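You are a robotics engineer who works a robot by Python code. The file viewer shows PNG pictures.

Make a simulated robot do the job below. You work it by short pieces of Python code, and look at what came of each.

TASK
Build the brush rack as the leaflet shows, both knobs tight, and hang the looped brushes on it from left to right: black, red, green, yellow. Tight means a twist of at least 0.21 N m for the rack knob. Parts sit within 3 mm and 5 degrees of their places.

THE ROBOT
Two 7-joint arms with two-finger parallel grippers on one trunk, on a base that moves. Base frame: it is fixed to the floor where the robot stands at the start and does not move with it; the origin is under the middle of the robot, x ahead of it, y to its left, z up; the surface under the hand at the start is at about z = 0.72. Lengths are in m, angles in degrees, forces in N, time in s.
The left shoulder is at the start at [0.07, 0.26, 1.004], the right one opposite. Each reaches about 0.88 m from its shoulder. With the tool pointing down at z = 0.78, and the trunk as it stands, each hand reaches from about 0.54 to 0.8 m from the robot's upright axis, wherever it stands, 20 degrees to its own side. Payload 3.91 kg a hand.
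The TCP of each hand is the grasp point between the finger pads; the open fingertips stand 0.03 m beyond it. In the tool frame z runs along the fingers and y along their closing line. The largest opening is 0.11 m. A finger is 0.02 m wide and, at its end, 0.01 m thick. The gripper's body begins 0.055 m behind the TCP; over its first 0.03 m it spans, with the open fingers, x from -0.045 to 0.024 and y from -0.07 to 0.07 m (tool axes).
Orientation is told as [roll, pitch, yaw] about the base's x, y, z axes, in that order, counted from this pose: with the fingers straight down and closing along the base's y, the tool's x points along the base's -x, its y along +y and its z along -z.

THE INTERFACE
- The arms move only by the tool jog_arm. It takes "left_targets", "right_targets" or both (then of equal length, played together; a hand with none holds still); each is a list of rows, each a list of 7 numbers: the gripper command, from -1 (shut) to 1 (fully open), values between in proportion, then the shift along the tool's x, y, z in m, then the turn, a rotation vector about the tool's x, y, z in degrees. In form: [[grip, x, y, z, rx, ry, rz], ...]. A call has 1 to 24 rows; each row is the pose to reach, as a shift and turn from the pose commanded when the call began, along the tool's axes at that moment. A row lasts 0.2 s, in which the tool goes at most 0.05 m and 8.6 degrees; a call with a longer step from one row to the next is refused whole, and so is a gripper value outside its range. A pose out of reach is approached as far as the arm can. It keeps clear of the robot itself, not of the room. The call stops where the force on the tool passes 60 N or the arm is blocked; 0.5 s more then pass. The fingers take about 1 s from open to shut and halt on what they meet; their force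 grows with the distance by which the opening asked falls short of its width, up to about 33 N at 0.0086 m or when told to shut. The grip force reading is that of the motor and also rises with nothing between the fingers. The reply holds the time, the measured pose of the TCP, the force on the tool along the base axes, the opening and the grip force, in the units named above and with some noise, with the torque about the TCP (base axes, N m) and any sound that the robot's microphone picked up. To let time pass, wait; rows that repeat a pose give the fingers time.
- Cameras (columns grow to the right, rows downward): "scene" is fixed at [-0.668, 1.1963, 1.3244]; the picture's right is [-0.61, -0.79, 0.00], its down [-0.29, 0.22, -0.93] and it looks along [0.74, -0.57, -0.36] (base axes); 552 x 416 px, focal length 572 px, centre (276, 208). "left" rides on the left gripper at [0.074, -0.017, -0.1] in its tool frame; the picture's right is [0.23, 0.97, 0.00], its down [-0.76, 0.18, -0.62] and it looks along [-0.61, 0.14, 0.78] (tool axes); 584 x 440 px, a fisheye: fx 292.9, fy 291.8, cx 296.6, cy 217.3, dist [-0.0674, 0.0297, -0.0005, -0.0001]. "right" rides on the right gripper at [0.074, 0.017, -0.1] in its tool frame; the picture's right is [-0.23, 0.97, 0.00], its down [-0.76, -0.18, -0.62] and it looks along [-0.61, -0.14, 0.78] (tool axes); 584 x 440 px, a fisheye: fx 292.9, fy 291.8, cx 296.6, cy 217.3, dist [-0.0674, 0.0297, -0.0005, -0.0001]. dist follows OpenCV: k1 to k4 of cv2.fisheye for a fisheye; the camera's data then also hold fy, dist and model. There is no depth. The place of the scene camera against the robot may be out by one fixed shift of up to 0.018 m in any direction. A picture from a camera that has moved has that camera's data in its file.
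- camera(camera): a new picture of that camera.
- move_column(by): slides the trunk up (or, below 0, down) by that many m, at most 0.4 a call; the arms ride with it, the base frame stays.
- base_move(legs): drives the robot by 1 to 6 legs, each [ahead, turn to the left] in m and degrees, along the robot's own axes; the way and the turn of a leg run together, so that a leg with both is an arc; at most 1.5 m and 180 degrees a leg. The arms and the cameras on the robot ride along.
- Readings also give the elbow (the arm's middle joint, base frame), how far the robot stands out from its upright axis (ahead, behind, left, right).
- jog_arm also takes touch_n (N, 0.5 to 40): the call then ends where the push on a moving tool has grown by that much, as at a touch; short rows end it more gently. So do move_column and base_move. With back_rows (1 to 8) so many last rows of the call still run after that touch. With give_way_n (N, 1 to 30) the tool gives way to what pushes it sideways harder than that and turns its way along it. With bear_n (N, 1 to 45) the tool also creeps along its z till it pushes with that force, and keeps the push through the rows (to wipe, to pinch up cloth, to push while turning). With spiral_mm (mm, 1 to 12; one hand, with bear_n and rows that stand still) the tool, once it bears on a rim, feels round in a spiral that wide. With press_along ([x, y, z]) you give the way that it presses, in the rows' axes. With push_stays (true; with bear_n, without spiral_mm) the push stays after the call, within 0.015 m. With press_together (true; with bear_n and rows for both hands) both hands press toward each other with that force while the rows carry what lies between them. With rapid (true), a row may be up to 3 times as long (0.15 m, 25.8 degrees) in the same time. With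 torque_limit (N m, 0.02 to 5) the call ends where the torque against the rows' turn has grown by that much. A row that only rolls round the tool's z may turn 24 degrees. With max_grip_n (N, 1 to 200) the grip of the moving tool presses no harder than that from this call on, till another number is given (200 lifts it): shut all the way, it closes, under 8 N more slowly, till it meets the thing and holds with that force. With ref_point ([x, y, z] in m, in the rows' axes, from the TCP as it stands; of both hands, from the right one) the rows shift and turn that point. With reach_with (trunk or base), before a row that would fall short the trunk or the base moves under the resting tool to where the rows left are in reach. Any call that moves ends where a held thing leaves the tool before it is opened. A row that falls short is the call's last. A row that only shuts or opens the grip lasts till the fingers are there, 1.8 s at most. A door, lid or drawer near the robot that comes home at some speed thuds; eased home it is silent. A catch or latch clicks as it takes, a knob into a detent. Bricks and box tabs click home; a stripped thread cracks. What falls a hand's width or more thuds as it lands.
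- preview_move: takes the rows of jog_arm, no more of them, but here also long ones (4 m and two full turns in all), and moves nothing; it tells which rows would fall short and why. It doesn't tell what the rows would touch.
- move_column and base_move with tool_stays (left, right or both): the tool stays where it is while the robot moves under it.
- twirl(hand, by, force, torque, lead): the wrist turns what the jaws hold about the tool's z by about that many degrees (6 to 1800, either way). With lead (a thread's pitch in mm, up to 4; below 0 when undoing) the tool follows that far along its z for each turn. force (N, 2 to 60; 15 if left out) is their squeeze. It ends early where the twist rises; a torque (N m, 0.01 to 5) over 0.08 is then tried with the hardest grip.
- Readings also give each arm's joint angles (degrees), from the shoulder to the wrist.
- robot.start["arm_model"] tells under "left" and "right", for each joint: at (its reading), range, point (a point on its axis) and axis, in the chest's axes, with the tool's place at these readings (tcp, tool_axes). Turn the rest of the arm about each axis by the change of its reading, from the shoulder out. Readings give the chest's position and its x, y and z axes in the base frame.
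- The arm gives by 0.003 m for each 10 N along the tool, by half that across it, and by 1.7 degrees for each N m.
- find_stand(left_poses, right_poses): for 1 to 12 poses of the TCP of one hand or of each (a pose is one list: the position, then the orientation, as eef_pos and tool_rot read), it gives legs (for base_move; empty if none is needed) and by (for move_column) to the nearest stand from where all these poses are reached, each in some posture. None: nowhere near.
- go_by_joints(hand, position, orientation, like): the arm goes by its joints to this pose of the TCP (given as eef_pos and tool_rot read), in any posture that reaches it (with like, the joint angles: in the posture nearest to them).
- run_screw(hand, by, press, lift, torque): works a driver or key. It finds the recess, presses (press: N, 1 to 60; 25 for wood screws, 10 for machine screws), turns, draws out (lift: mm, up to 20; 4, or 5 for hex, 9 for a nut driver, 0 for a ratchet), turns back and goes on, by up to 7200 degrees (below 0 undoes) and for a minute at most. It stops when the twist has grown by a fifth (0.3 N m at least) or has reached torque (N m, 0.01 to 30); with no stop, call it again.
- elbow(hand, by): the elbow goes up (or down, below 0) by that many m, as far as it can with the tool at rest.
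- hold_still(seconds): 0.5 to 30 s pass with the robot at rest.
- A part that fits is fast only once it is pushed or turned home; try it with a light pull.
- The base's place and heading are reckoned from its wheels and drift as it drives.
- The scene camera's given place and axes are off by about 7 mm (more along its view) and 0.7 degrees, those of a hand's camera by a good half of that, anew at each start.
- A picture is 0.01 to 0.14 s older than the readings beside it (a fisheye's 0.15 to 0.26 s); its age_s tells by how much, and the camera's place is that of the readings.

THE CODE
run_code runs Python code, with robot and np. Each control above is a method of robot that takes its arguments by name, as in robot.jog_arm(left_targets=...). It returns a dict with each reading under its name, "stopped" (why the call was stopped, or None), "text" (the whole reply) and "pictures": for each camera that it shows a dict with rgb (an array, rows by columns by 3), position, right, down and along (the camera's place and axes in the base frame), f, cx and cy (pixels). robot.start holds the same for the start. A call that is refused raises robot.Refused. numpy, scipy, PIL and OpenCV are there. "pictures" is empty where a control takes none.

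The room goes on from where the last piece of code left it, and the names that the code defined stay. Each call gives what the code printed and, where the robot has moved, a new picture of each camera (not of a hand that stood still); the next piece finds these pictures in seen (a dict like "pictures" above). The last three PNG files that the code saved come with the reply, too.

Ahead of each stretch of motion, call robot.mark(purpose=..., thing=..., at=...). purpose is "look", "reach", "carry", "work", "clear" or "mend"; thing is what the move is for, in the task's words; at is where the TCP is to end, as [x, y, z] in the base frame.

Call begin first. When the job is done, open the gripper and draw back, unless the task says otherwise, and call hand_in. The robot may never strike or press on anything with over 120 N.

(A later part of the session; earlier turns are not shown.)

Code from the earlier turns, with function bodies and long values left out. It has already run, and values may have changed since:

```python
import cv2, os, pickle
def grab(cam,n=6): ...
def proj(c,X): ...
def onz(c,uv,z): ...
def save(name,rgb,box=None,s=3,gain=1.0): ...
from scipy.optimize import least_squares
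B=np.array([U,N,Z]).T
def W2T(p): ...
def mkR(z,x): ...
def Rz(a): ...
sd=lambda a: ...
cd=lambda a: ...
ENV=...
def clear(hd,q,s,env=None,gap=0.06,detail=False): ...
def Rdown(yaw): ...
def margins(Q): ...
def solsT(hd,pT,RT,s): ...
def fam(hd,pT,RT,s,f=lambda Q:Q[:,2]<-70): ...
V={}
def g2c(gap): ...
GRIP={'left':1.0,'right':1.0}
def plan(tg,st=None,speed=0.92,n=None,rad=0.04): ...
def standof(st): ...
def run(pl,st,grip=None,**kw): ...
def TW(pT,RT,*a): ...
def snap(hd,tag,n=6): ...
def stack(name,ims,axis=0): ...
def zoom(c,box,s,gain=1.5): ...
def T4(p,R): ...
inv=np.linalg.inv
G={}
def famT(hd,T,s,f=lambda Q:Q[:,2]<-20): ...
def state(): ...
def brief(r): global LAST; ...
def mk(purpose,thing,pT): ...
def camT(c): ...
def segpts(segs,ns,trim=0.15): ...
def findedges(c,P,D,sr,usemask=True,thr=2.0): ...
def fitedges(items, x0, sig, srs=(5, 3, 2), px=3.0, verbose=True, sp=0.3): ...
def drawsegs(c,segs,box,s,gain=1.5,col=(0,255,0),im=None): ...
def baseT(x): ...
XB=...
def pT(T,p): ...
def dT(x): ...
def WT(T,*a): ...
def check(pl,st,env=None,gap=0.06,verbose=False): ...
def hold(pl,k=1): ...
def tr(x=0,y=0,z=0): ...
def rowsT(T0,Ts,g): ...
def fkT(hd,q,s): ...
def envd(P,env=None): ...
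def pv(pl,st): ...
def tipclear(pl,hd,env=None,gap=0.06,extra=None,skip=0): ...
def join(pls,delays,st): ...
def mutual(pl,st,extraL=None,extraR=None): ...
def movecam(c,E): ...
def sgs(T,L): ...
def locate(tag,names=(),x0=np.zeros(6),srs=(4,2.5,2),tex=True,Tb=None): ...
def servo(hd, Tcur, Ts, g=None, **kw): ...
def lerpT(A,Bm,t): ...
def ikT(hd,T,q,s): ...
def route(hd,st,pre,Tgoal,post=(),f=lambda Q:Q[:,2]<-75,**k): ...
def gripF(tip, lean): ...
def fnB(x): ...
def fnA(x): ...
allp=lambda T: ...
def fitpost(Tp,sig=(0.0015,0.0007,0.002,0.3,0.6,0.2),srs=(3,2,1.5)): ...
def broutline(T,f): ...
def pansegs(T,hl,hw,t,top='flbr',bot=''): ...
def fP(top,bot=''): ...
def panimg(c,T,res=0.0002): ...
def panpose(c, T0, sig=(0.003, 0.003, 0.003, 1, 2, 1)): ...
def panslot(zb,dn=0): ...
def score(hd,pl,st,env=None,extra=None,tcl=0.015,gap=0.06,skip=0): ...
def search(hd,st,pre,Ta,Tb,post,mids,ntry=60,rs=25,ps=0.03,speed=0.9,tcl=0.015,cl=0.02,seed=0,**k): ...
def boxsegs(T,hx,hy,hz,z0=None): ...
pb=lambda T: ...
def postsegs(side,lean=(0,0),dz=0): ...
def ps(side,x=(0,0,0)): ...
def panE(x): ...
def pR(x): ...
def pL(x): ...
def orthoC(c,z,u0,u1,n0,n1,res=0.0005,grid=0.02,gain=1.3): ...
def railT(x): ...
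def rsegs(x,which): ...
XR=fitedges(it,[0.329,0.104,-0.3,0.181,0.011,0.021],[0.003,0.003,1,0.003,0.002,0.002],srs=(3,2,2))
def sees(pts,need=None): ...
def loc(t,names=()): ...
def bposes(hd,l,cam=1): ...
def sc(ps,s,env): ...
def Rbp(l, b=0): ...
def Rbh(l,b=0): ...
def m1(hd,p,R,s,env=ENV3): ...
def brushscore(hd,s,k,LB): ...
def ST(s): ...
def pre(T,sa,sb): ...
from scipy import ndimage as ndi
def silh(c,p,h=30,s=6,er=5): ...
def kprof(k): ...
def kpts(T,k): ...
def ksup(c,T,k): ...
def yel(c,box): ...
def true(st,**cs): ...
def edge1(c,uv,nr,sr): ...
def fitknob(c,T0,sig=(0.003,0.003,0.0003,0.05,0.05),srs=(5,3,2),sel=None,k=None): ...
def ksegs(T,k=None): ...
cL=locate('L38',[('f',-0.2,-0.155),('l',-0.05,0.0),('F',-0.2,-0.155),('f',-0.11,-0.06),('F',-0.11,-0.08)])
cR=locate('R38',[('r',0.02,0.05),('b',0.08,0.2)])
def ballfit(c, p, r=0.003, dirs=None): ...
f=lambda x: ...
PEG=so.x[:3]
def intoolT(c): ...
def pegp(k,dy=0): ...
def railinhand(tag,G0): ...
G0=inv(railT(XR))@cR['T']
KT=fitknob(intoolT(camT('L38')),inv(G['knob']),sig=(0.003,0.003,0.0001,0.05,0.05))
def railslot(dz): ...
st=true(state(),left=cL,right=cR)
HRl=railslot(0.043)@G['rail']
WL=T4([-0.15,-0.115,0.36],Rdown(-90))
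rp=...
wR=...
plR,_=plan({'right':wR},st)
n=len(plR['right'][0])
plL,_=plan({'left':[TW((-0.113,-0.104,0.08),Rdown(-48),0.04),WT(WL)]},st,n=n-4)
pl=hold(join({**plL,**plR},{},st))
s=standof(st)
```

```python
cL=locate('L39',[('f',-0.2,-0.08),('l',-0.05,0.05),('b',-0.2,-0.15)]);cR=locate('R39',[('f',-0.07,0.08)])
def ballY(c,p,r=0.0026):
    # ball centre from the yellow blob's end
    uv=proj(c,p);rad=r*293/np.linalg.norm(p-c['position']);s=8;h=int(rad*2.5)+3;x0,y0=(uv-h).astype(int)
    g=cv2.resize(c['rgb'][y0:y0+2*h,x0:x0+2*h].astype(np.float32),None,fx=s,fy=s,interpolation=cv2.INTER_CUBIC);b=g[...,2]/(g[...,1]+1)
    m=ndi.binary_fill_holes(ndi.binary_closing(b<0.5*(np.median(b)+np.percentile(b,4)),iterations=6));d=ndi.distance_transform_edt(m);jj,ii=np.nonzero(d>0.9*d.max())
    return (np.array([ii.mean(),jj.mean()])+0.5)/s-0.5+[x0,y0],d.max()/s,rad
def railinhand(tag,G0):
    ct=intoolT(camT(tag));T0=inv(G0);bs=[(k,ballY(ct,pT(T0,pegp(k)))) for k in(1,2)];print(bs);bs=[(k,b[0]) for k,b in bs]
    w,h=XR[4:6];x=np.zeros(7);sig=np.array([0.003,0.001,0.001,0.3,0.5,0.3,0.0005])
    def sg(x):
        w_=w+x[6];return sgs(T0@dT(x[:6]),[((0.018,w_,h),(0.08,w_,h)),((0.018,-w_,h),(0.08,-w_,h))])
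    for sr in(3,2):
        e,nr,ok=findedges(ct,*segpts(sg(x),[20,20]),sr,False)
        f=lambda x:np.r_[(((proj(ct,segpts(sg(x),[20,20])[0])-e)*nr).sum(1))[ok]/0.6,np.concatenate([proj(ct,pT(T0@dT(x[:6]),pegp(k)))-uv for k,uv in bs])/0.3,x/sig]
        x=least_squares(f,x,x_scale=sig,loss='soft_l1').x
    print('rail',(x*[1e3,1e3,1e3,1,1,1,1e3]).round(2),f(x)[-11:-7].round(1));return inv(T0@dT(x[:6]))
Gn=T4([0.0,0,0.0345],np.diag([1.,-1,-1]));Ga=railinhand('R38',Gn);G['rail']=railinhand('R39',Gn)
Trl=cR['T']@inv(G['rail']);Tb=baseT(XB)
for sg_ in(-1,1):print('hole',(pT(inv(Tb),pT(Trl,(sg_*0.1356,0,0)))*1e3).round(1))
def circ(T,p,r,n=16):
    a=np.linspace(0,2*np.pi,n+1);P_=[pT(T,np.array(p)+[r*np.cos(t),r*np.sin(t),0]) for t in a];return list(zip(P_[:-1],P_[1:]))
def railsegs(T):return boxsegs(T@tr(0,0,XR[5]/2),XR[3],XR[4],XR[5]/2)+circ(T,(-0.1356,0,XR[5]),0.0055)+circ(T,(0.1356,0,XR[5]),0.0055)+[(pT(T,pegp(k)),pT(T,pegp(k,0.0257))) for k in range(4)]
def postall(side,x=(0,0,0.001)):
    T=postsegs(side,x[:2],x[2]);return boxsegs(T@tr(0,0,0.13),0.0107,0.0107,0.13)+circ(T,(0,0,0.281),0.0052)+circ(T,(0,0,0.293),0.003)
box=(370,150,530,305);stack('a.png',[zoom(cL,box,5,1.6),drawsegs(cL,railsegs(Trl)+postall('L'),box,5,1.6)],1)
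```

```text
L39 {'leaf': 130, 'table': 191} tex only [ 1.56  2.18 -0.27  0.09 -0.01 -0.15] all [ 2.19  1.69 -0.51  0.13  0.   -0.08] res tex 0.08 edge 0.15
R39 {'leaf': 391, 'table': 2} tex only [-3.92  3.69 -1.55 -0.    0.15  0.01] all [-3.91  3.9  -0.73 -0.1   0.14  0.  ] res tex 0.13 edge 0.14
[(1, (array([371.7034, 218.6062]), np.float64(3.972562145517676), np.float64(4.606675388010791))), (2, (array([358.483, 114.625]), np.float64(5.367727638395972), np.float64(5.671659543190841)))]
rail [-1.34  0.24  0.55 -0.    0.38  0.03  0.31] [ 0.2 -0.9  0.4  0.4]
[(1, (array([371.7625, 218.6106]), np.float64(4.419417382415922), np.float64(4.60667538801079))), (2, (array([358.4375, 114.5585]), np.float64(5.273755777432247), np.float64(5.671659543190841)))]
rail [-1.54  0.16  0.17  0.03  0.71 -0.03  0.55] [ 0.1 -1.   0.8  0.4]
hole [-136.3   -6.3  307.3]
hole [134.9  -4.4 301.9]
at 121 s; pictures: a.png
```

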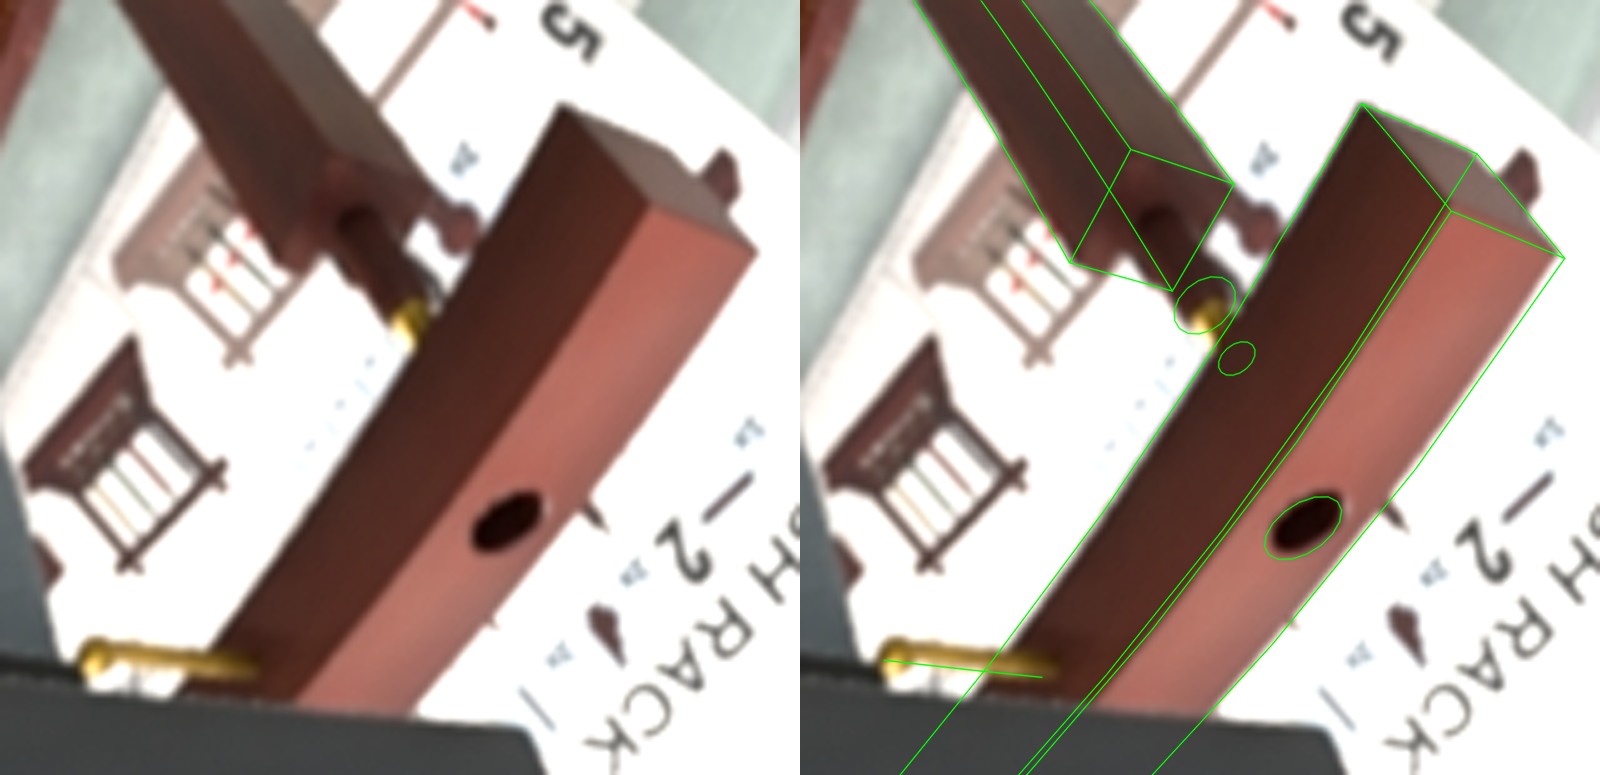

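```python
w,h,Lh=XR[4]+0.0002,XR[5],XR[3];Gp=T4([0.0012,-0.0002,0.0345],np.diag([1.,-1,-1]))
def fitrail(cL,cR,verbose=True):
    T0=cR['T']@inv(Gp)
    fL=lambda x:sgs(T0@dT(x[:6]),[((-Lh,-w+x[6],x[6]),(-0.105,-w+x[6],x[6])),((-Lh,-w,h),(-0.10,-w,h)),((-Lh,w-x[6],h-x[6]),(-0.10,w-x[6],h-x[6])),((-Lh,-w,h),(-Lh,w,h)),((-Lh,-w,0),(-Lh,-w,h)),((-Lh+x[6],-w,x[6]),(-Lh+x[6],w,x[6]))])+circ(T0@dT(x[:6]),(-0.1356,0,h),x[7],8)
    fR=lambda x:sgs(T0@dT(x[:6]),[((0.018,w,h),(0.08,w,h)),((0.018,-w,h),(0.08,-w,h))])
    x=fitedges([(cL,fL,False),(cR,fR,False)],[0,0,0,0,0,0,0.0002,0.0052],[0.0012,0.0006,0.0008,0.2,0.2,0.3,0.0003,0.0005],srs=(3,2,1.5))
    T=T0@dT(x[:6])
    for sg_ in(-1,1):print('hole',(pT(inv(baseT(XB)),pT(T,(sg_*0.1356,0,0)))*1e3).round(1))
    return T,fL(x)
Trl,sgL=fitrail(cL,cR)
def pL2(x):
    T=postsegs('L',x[:2],x[2]);h_=x[3];return sgs(T,[((h_,-h_,0.13),(h_,-h_,0.258)),((-h_,h_,0.13),(-h_,h_,0.25)),((-h_,-h_,0.13),(-h_,-h_,0.255)),((h_,-h_,0.26),(h_,-0.004,0.26))])
xL=fitedges([(cL,pL2,False)],[0,0,0.001,0.0107],[0.3,0.3,0.0005,0.0004],srs=(2.5,2,1.5));print('left stud',(pT(inv(Tb),pT(postsegs('L',xL[:2],xL[2]),(0,0,0.29)))*1e3).round(1))
stack('a.png',[drawsegs(cL,sgL+pL2(xL)+circ(postsegs('L',xL[:2],xL[2]),(0,0,0.281),0.0052),(370,100,530,305),5,1.6)])
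```

```text
x [-0.0006 -0.0003  0.0018 -0.1197 -0.0421 -0.168   0.0003  0.0047] 
+- [0.0002 0.0001 0.0003 0.1761 0.1216 0.1018 0.0001 0.0001] [(84, 0.13), (34, 0.25)]
hole [-136.6   -6.3  307.2]
hole [134.6  -4.9 305.3]
x [-0.2341  0.0894  0.0011  0.0106] 
+- [0.114  0.0672 0.0005 0.0001] [(64, 0.05)]
left stud [-135.2    1.2  291.1]
at 121 s; pictures: a.png
```

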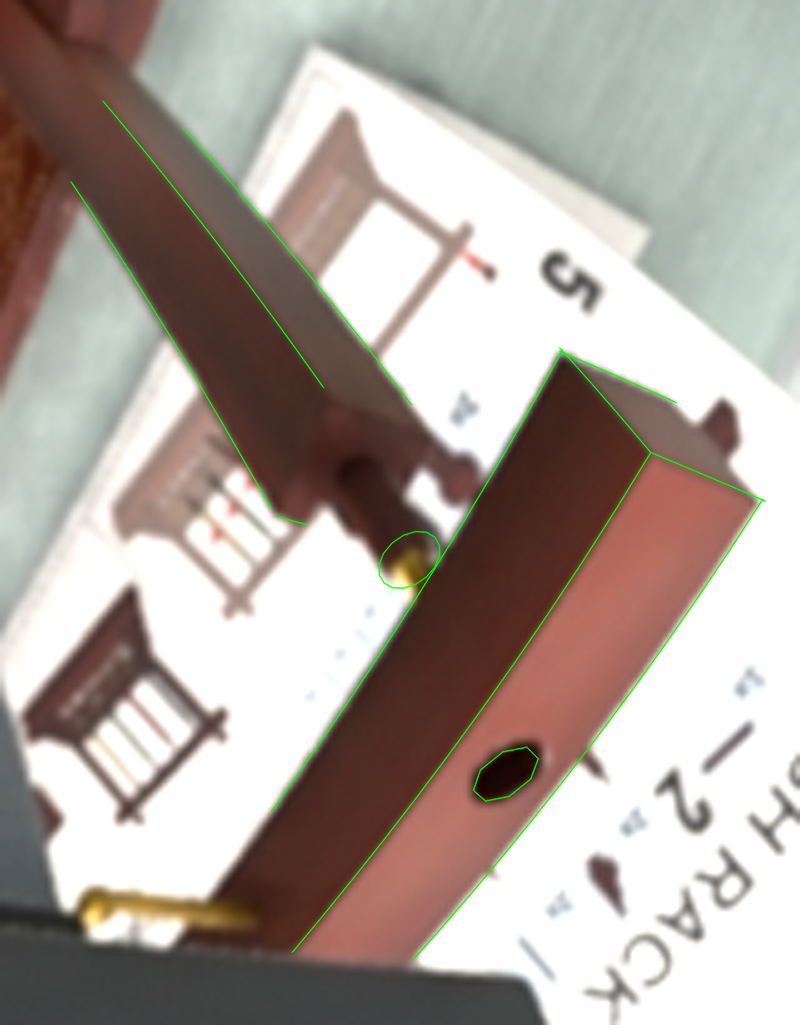

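```python
Gr=inv(Trl)@cR['T'];Tc=cR['T'];tg=lambda dz:tr(-0.0002,0.0003,0)@railslot(dz)@Gr
Ts=[lerpT(Tc,tg(0.039),0.6),tg(0.039),tg(0.036),tg(0.033),tg(0.030),tg(0.027),tg(0.0245),tg(0.0245)]
t_=robot.preview_move(right_targets=rowsT(Tc,Ts,-1))['text'];print(t_)
mk('carry','top rail',tg(0)[:3,3])
if t_.strip()=='every row is in reach':r=servo('right',Tc,Ts,touch_n=5)
snap('left','L40');snap('right','R40')
cL=locate('L40',[('f',-0.2,-0.08),('l',-0.05,0.05),('b',-0.2,-0.15)]);cR=locate('R40',[('f',-0.07,0.08)])
Trl,sgL=fitrail(cL,cR)
stack('a.png',[zoom(cL,box,5,1.6),drawsegs(cL,sgL+pL2(xL),box,5,1.6)],1)
```

```text
every row is in reach
t=123.2 stopped=None
  L T[-0.1481 -0.111   0.362 ] gap 0.0262 gf 32.7 F[ 0.1 -0.   0.3] M[0.01 0.03 0.  ] q[ 128.   11. -104.  112.  -70.   32.   92.]
  R T[-0.0027  0.0059  0.3513] gap 0.0213 gf 33.1 F[-0.2 -0.2 -1.6] M[ 0.    0.   -0.02] q[ 126.    9. -116.   93.  -69.   35.   92.] 
  chest z 1.161 []
L40 {'leaf': 134, 'table': 196} tex only [ 1.36  2.34 -0.08  0.07 -0.03 -0.16] all [ 1.85  1.83 -0.31  0.12 -0.02 -0.09] res tex 0.08 edge 0.10
R40 {'leaf': 397} tex only [-2.48  4.28 -3.24 -0.05 -0.01 -0.08] all [-2.49  4.83 -2.51 -0.18 -0.02 -0.08] res tex 0.14 edge 0.10
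x [ 0.0001  0.0007 -0.0009 -0.1688  0.337  -0.2001  0.0002  0.0048] 
+- [0.0002 0.0001 0.0003 0.18   0.1309 0.1014 0.0001 0.0001] [(84, 0.17), (41, 0.28)]
hole [-134.2    1.8  285.8]
hole [137.    1.  283.5]
at 123 s; pictures: scene, right, a.png
```

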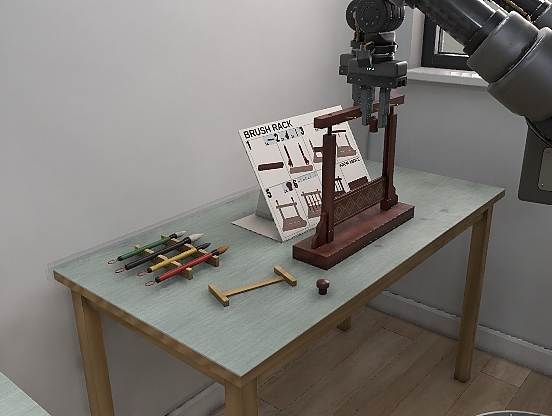

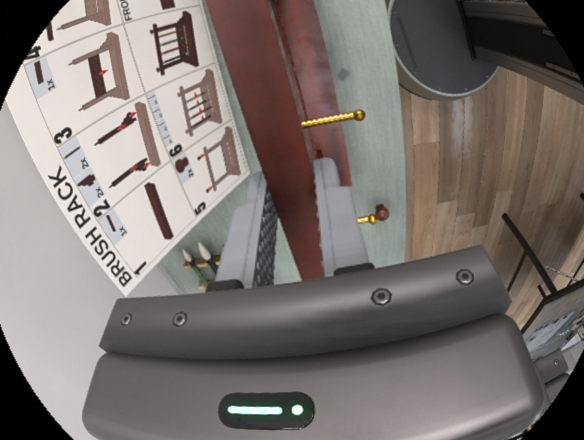

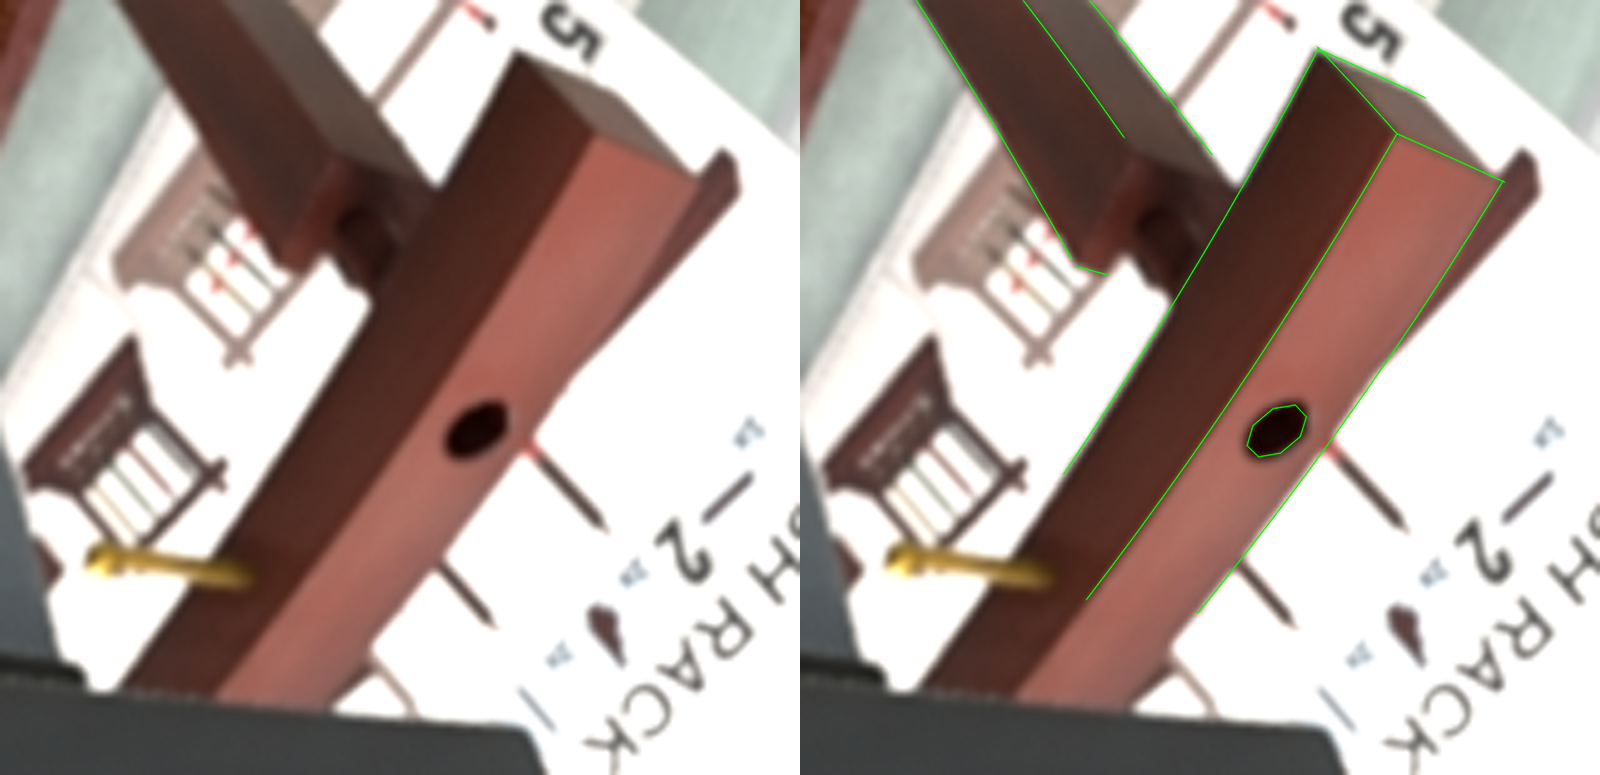

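```python
Tc=cR['T'];T1=tr(-0.0013,-0.0007,0)@Tc@dT([0,0,0,0,0.0,0])
Ts=[tr(0,0,-d)@T1 for d in(0.0005,0.0015,0.003,0.0045,0.006,0.008,0.011,0.015,0.018,0.020,0.0215,0.023,0.0245,0.026,0.0275,0.029)]
t_=robot.preview_move(right_targets=rowsT(Tc,Ts,-1))['text'];print(t_)
if t_.strip()=='every row is in reach':r=servo('right',Tc,Ts,touch_n=6)
snap('left','L41');snap('right','R41')
cL=locate('L41',[('f',-0.2,-0.08),('l',-0.05,0.05),('b',-0.2,-0.15)]);cR=locate('R41',[('f',-0.07,0.08)])
Trl,sgL=fitrail(cL,cR)
box=(370,130,530,285);stack('a.png',[zoom(cL,box,5,1.6),drawsegs(cL,sgL+pL2(xL),box,5,1.6)],1)
S7=grab('scene',10);save('b.png',S7['rgb'],(305,85,425,175),9,1.6)
```

```text
every row is in reach
t=126.8 stopped=stopped in row 15 (right hand): the force on the tool changed by as much as was asked; the commanded pose now lies on the row's line, as far along as the tool got
  L T[-0.1482 -0.1114  0.3621] gap 0.0262 gf 33.5 F[-0.1 -0.3 -0.1] M[0.03 0.02 0.02] q[ 128.   11. -104.  112.  -70.   32.   92.]
  R T[-0.0048  0.0061  0.3303] gap 0.0213 gf 32.8 F[ 0.   0.1 -0.4] M[ 0.02 -0.07  0.01] q[ 125.    9. -117.   94.  -67.   33.   94.] 
  chest z 1.161 []
L41 {'leaf': 113, 'table': 194} tex only [ 1.72  1.76  0.17  0.12 -0.01 -0.12] all [ 2.09  1.14  0.01  0.17 -0.02 -0.06] res tex 0.08 edge 0.15
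R41 {'leaf': 376} tex only [-2.56  3.36 -0.16 -0.04 -0.01 -0.11] all [-2.7   4.09  0.82 -0.22 -0.04 -0.12] res tex 0.13 edge 0.12
x [-0.0003  0.0004  0.0003 -0.1517  0.164  -0.3984  0.0002  0.0056] 
+- [0.0002 0.0002 0.0004 0.1854 0.1534 0.1011 0.0001 0.0001] [(76, 0.25), (27, 0.29)]
hole [-135.2    1.5  262.9]
hole [135.9  -0.3 261.7]
at 127 s; pictures: scene, right, a.png, b.png
```

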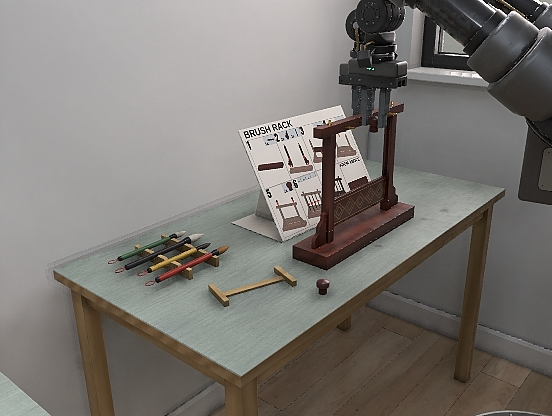

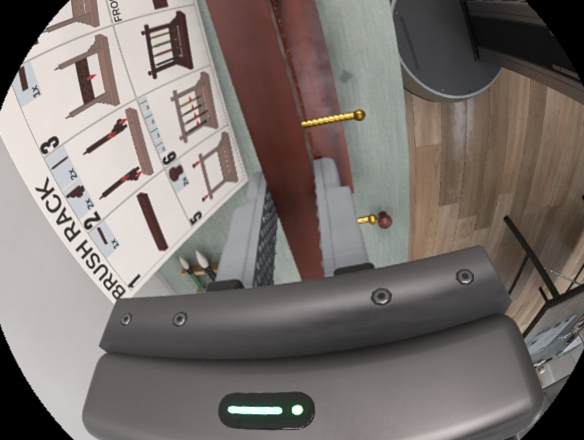

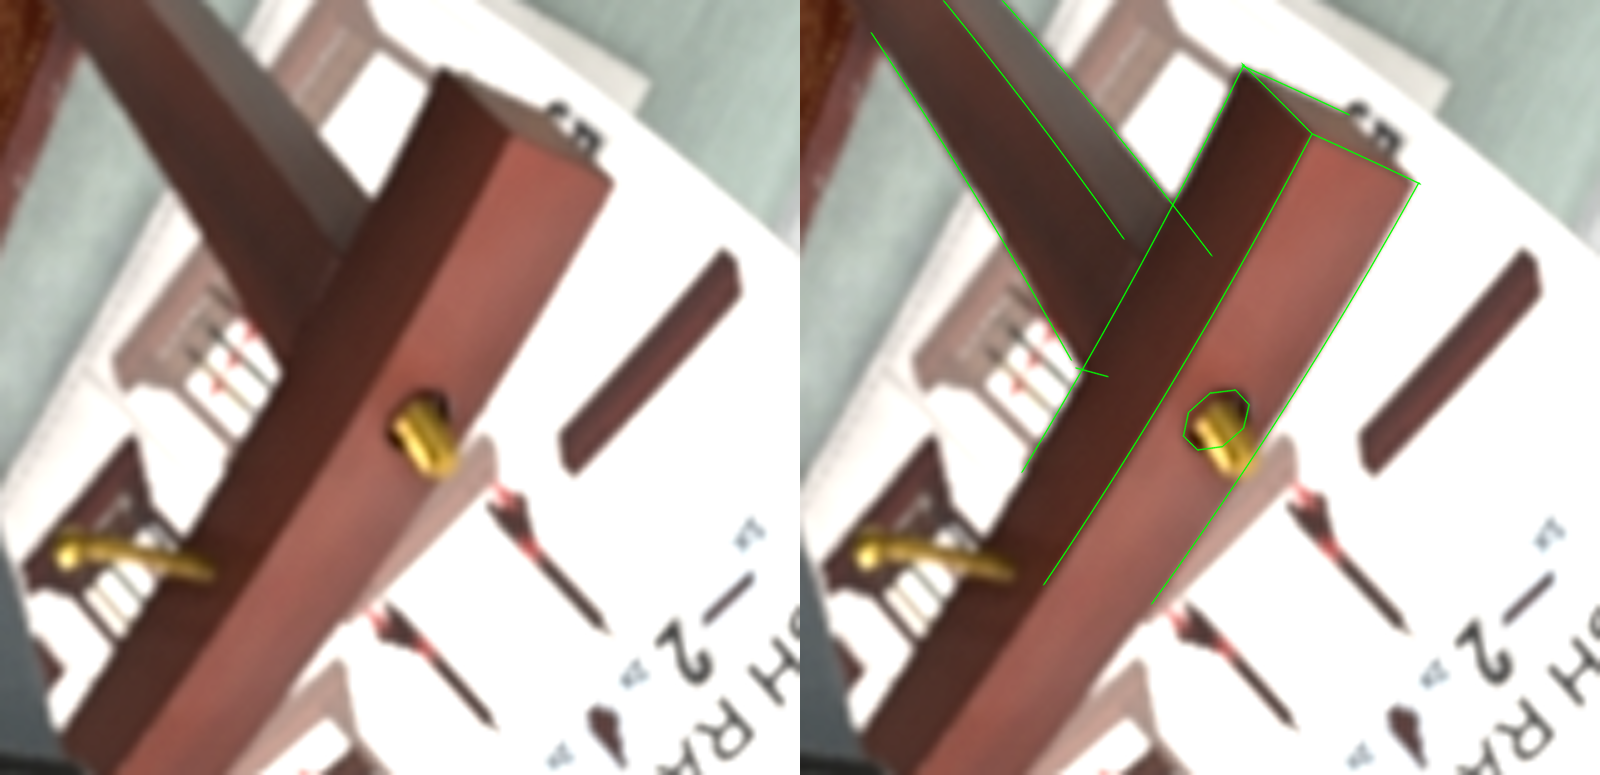

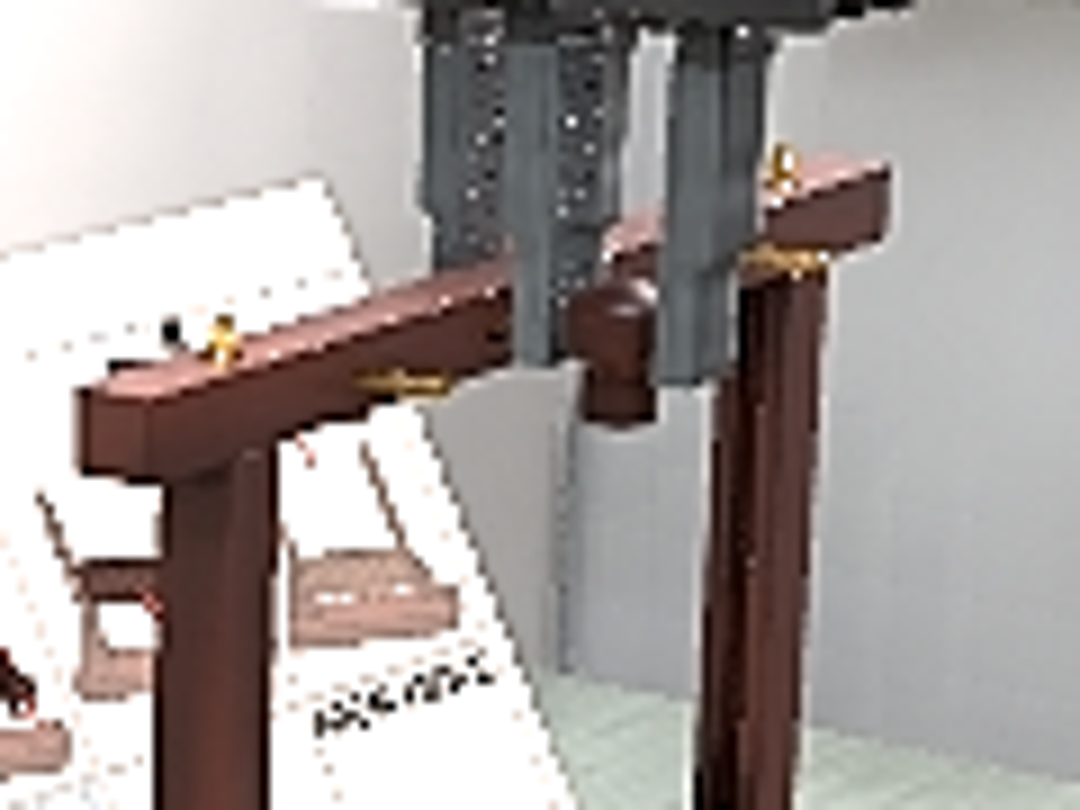

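```python
Rb=baseT(XB)[:3,:3]
ENV['rail']=(pT(railslot(0),(0,0,0.0105)),(0.181,0.011,0.0105),Rb);ENV['pegs']=(pT(railslot(0),(0,-0.025,0.0105)),(0.095,0.0145,0.003),Rb)
st=true(state(),left=cL,right=cR)
STUD={'L':pT(baseT(XB),(-0.1353,0.001,0.294)),'R':pT(baseT(XB),(0.1356,0.0,0.294))};print(STUD)
HK=T4(STUD['L']+[0,0,0.0404+0.026],Rdown(-90))
PK=T4([0.17,-0.15,0.39],Rz(-18)@mkR((-sd(35),0,-cd(35)),(1,0,0)));print(famT('right',PK,standof(st)))
plR,_=plan({'right':[WT(tr(0.004,0,0.04)@cR['T'],0.03),WT(PK)]},st);n=len(plR['right'][0])
plL,_=plan({'left':[WT(tr(-0.005,-0.05,0)@HK,0.03),WT(HK)]},st,n=6)
pl=hold(join({**plL,**plR},{'left':2},st));check(pl,st,gap=0.04);tipclear(pl,'left',gap=0.028,extra=[(0,0,0.0404)]);tipclear(pl,'right',gap=0.04,skip=1);mutual(pl,st)
if pv(pl,st):
    mk('clear','top rail',PK[:3,3])
    r=robot.jog_arm(right_targets=[[g2c(0.04),0,0,0,0,0,0]]);GRIP['right']=g2c(0.04);brief(r)
    if r['right_finger_gap']>0.035:
        mk('carry','rack knob',HK[:3,3]);r=run(pl,st)
        snap('left','L42');snap('right','R42')
        save('a.png',V['L42']['rgb'],s=2,gain=1.4);save('b.png',V['R42']['rgb'],s=2,gain=1.4)
```

```text
{'L': array([-0.1384,  0.0037,  0.3268]), 'R': array([0.1325, 0.0003, 0.3268])}
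none
left rows 9 min margin 11 max step 9 clear 0.093 postL/28 row 3 bad [] end q [ 129.   -1. -117.   77.  -72.   44.   66.]
right rows 9 min margin 0 max step 46 clear 0.066 rail/28 row 0 bad [6, 7, 8] end q [ 168.   56. -147.  144.  -33.   22.  118.]
  tips 0.026 postL row 6
  tips 0.025 rail row 1
  hand to hand [0.06  0.074 0.109 0.143 0.179 0.225 0.25  0.261 0.261]
preview: right hand would fall short: row 7, 8, 9 (row 7: joint 4 at its end (1 is at the shoulder); short by 0.013 m and 2.0 degrees; the last pose is in reach with the trunk moved by -0.05 m; with reach_with the robot looks for a place from which the rows are in reach)
at 127 s; pictures: scene
```

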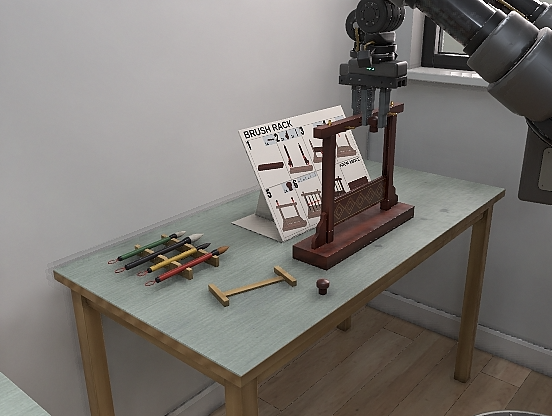

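```python
s1=standof(st);S3c=(-0.05,-0.40,-25,1.32)
for p in((0.2,0.0,0.39),(0.25,0.0,0.38),(0.25,-0.06,0.36),(0.3,0.0,0.36),(0.25,0.06,0.39),(0.3,-0.06,0.33)):
  for l in(15,35):
    T=T4(p,Rz(-5)@mkR((-sd(l),0,-cd(l)),(1,0,0)));Q=solsT('right',T[:3,3],T[:3,:3],s1);Q=Q[Q[:,2]<-20] if len(Q) else Q
    if not len(Q):print(p,l,'none');continue
    i=margins(Q).argmax();print(p,l,'m %.0f'%margins(Q)[i],Q[i].round(0),'%.3f %s/%d'%clear('right',Q[i],s1),'| S3 %.3f %s/%d'%clear('right',Q[i],S3c),fkT('right',Q[i],S3c)[:3,3].round(2))
```

```text
(0.2, 0.0, 0.39) 15 m 20 [ 141.   44. -127.  110.  -62.   36.   82.] 0.114 rail/28 | S3 0.138 rwall/3 [ 0.42 -0.08  0.55]
(0.2, 0.0, 0.39) 35 m 29 [ 134.   59. -118.  113.  -54.   35.   81.] 0.113 rail/28 | S3 0.092 rwall/3 [ 0.42 -0.08  0.55]
(0.25, 0.0, 0.38) 15 m 17 [ 143.   50. -130.  110.  -66.   36.   74.] 0.127 rail/28 | S3 0.123 rwall/3 [ 0.46 -0.11  0.54]
(0.25, 0.0, 0.38) 35 m 25 [ 136.   65. -121.  110.  -59.   38.   72.] 0.120 rwall/3 | S3 0.086 rwall/3 [ 0.46 -0.11  0.54]
(0.25, -0.06, 0.36) 15 m 7 [ 152.   53. -140.  125.  -57.   32.   84.] 0.114 rail/27 | S3 0.126 rwall/3 [ 0.43 -0.16  0.52]
(0.25, -0.06, 0.36) 35 m 18 [ 126.   74. -103.  124.  -66.   32.   78.] 0.091 rwall/3 | S3 0.075 rwall/3 [ 0.43 -0.16  0.52]
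(0.3, 0.0, 0.36) 15 m 9 [ 146.   54. -138.  109.  -66.   35.   66.] 0.146 rail/19 | S3 0.113 rwall/3 [ 0.5  -0.14  0.52]
(0.3, 0.0, 0.36) 35 m 20 [ 137.   69. -124.  107.  -64.   39.   62.] 0.103 rwall/3 | S3 0.081 rwall/3 [ 0.5  -0.14  0.52]
(0.25, 0.06, 0.39) 15 m 16 [ 137.   43. -130.   94.  -68.   40.   64.] 0.132 rail/28 | S3 0.127 rwall/10 [ 0.5  -0.06  0.55]
(0.25, 0.06, 0.39) 35 m 25 [ 132.   57. -122.   95.  -58.   42.   65.] 0.136 rail/28 | S3 0.092 rwall/8 [ 0.5  -0.06  0.55]
(0.3, -0.06, 0.33) 15 m 6 [ 151.   61. -141.  124.  -65.   29.   74.] 0.125 rwall/3 | S3 0.103 rwall/3 [ 0.47 -0.19  0.49]
(0.3, -0.06, 0.33) 35 m 12 [ 120.   80. -100.  120.  -72.   32.   66.] 0.074 rwall/3 | S3 0.075 rwall/3 [ 0.47 -0.19  0.49]
at 127 s; pictures: none, as the robot has not moved
```

```python
st=true(state(),left=cL,right=cR)
PK=T4([0.20,-0.025,0.39],Rz(-5)@mkR((-sd(30),0,-cd(30)),(1,0,0)))
plR,_=plan({'right':[WT(tr(0.006,0,0.05)@cR['T'],0.03),WT(PK)]},st);n=len(plR['right'][0])
plL,_=plan({'left':[WT(tr(-0.005,-0.05,0)@HK,0.03),WT(HK)]},st,n=6)
pl=hold(join({**plL,**plR},{'left':2},st));check(pl,st,gap=0.04);tipclear(pl,'left',gap=0.028,extra=[(0,0,0.0404)]);tipclear(pl,'right',gap=0.04,skip=1);mutual(pl,st)
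if pv(pl,st):
    mk('clear','top rail',PK[:3,3])
    r=robot.jog_arm(right_targets=[[g2c(0.04),0,0,0,0,0,0]]);GRIP['right']=g2c(0.04);brief(r)
    if r['right_finger_gap']>0.035:
        mk('carry','rack knob',HK[:3,3]);r=run(pl,st)
        snap('left','L42');snap('right','R42')
        save('a.png',V['L42']['rgb'],s=2,gain=1.4);save('b.png',V['R42']['rgb'],s=2,gain=1.4)
```

```text
left rows 9 min margin 11 max step 9 clear 0.093 postL/28 row 3 bad [] end q [ 129.   -1. -117.   77.  -72.   44.   66.]
right rows 9 min margin 15 max step 12 clear 0.067 rail/28 row 0 bad [] end q [ 133.   59. -113.  118.  -61.   33.   84.]
  tips 0.026 postL row 6
  tips 0.029 postR row 3
  hand to hand [0.06  0.078 0.128 0.178 0.229 0.263 0.276 0.275 0.275]
preview: every row is in reach
t=127.3 stopped=None
  L T[-0.1483 -0.1112  0.3621] gap 0.0262 gf 33.2 F[ 0.2 -0.2  0.2] M[ 0.01 -0.01  0.  ] q[ 128.   11. -104.  112.  -70.   32.   92.]
  R T[-0.0049  0.0065  0.3302] gap 0.0404 gf 0.1 F[-0.8  0.5  0.1] M[-0.    0.03  0.  ] q[ 125.    9. -117.   94.  -67.   33.   94.] 
  chest z 1.161 []
t=129.6 stopped=None
  L T[-0.1369  0.0074  0.3948] gap 0.0262 gf 33.2 F[ 0.2 -0.8 -0.8] M[ 0.01 -0.02  0.  ] q[ 130.   -2. -119.   77.  -70.   46.   67.]
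  R T[ 0.198  -0.0194  0.39  ] gap 0.0404 gf 0.0 F[0.6 0.3 0.6] M[ 0.01 -0.02  0.02] q[ 133.   58. -112.  116.  -61.   34.   84.] 
  chest z 1.160 []
at 130 s; pictures: scene, right, left, a.png, b.png
```

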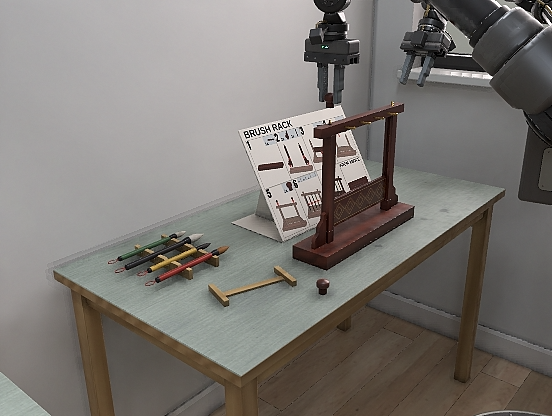

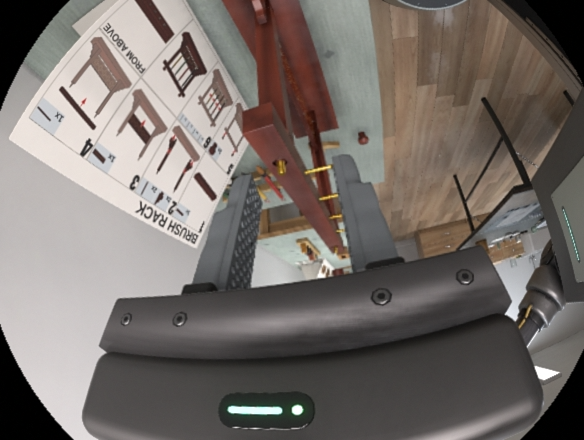

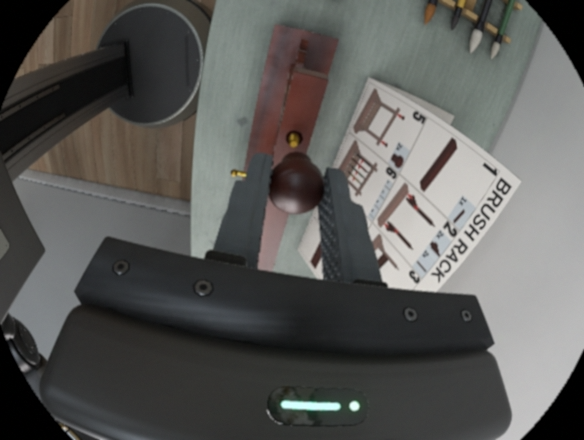

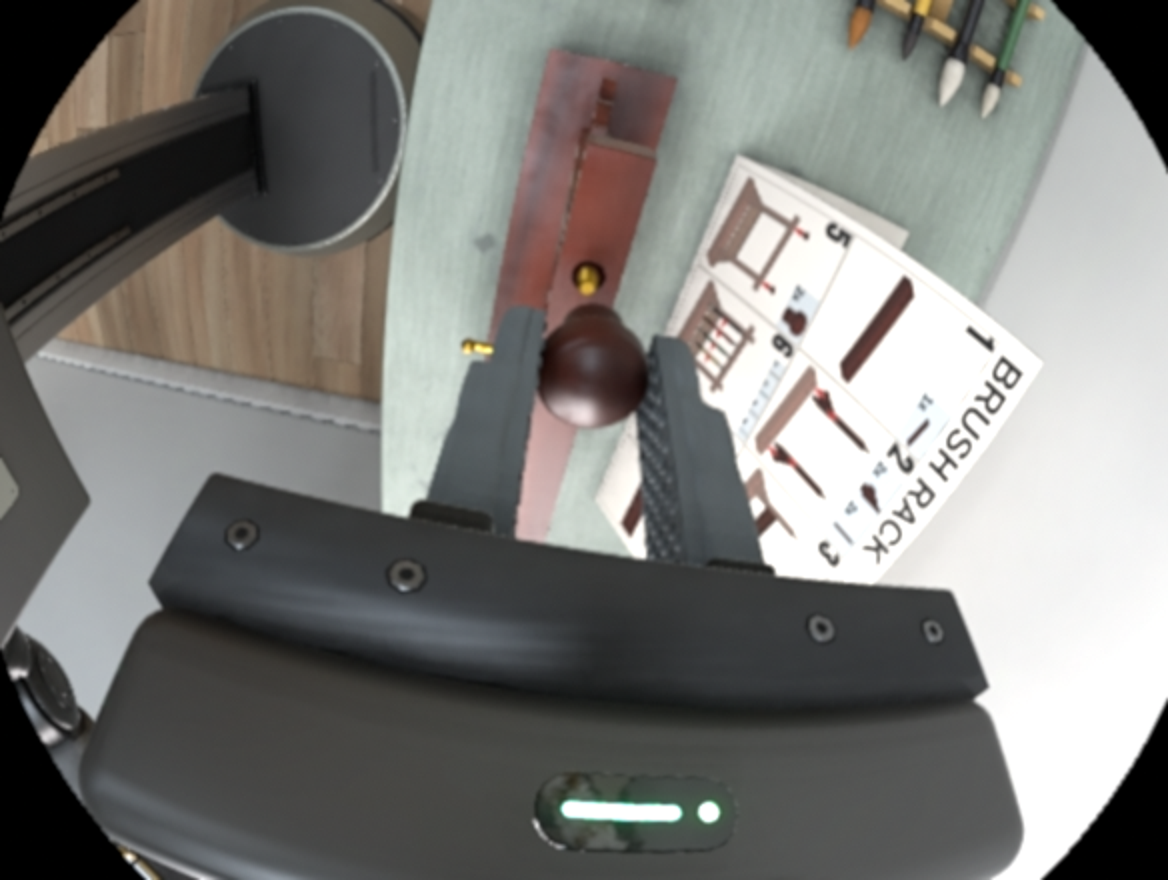

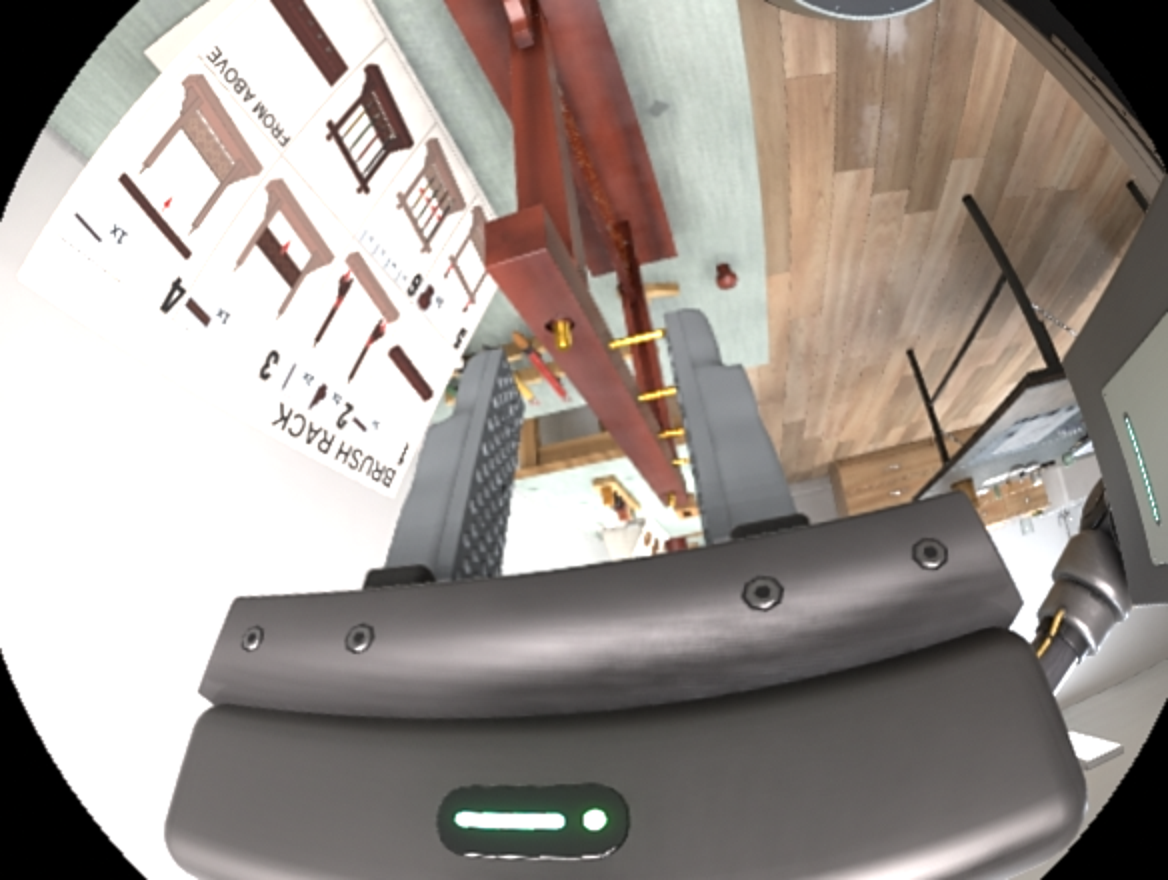

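```python
cL=locate('L42',[('f',-0.2,-0.02),('l',-0.05,0.05),('b',-0.2,-0.16)]);cR=locate('R42',[('f',-0.2,0.1)])
print(cL['T'].round(4))
def holefit(c,p,r=0.0053,arc=None):
    # hole rim on the rail top, in c's frame (z kept)
    fn=lambda x:circ(tr(x[0],x[1],0),p,x[2],12) if arc is None else [circ(tr(x[0],x[1],0),p,x[2],12)[i] for i in arc]
    x=fitedges([(c,fn,False)],[0,0,r],[0.003,0.003,0.0003],srs=(3,2,1.5),px=1.5);return np.array(p)+[x[0],x[1],0],fn(x)
ztop=XB[3]+0.261+XR[5]
c=cL;uvh=np.array([294.3,138.5]);ph=onz(c,uvh,ztop);ph,sg_=holefit(c,ph,arc=[2,3,4,5,6,7,8,9]);print('hole',ph,'model',STUD['L'])
KT=fitknob(intoolT(camT('L42')),inv(G['knob']),sig=(0.003,0.003,0.0001,0.05,0.05));Kw=cL['T']@KT;print('knob bottom',Kw[:3,3],Kw[:3,2])
box=(265,115,330,220);sg2=sg_+circ(np.eye(4),np.r_[ph[:2],0.3268],0.003)+ksegs(Kw)
stack('a.png',[zoom(cL,box,9,1.8),drawsegs(cL,sg2,box,9,1.8)],1)
box=(230,90,360,270);stack('b.png',[zoom(cR,box,5,1.4),drawsegs(cR,railsegs(railslot(0))+circ(np.eye(4),STUD['R'],0.003)+circ(np.eye(4),STUD['L'],0.003)+ksegs(Kw),box,5,1.4)],1)
```

```text
L42 {'leaf': 200, 'table': 189} tex only [ 1.62  2.79 -0.66  0.05  0.05 -0.1 ] all [ 1.57  2.72 -0.37  0.04  0.04 -0.09] res tex 0.07 edge 0.20
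R42 {'leaf': 487} tex only [-2.82  3.31  0.7  -0.14 -0.02 -0.18] all [-2.91  3.24  0.92 -0.16 -0.03 -0.19] res tex 0.10 edge 0.05
[[-1.     -0.0038 -0.0023 -0.1384]
 [-0.0038  1.      0.0042  0.0051]
 [ 0.0023  0.0043 -1.      0.395 ]
 [ 0.      0.      0.      1.    ]]
x [-0.0004 -0.0004  0.0056] 
+- [0.0001 0.0001 0.0001] [(14, 0.07)]
hole [-0.1372  0.0036  0.3148] model [-0.1384  0.0037  0.3268]
knob [-0.53  0.46 -0.06 -0.01  0.01] 30 res 0.21 mean 0.17
knob bottom [-0.1379  0.0048  0.3546] [ 0.0022 -0.0045  1.    ]
at 130 s; pictures: a.png, b.png
```

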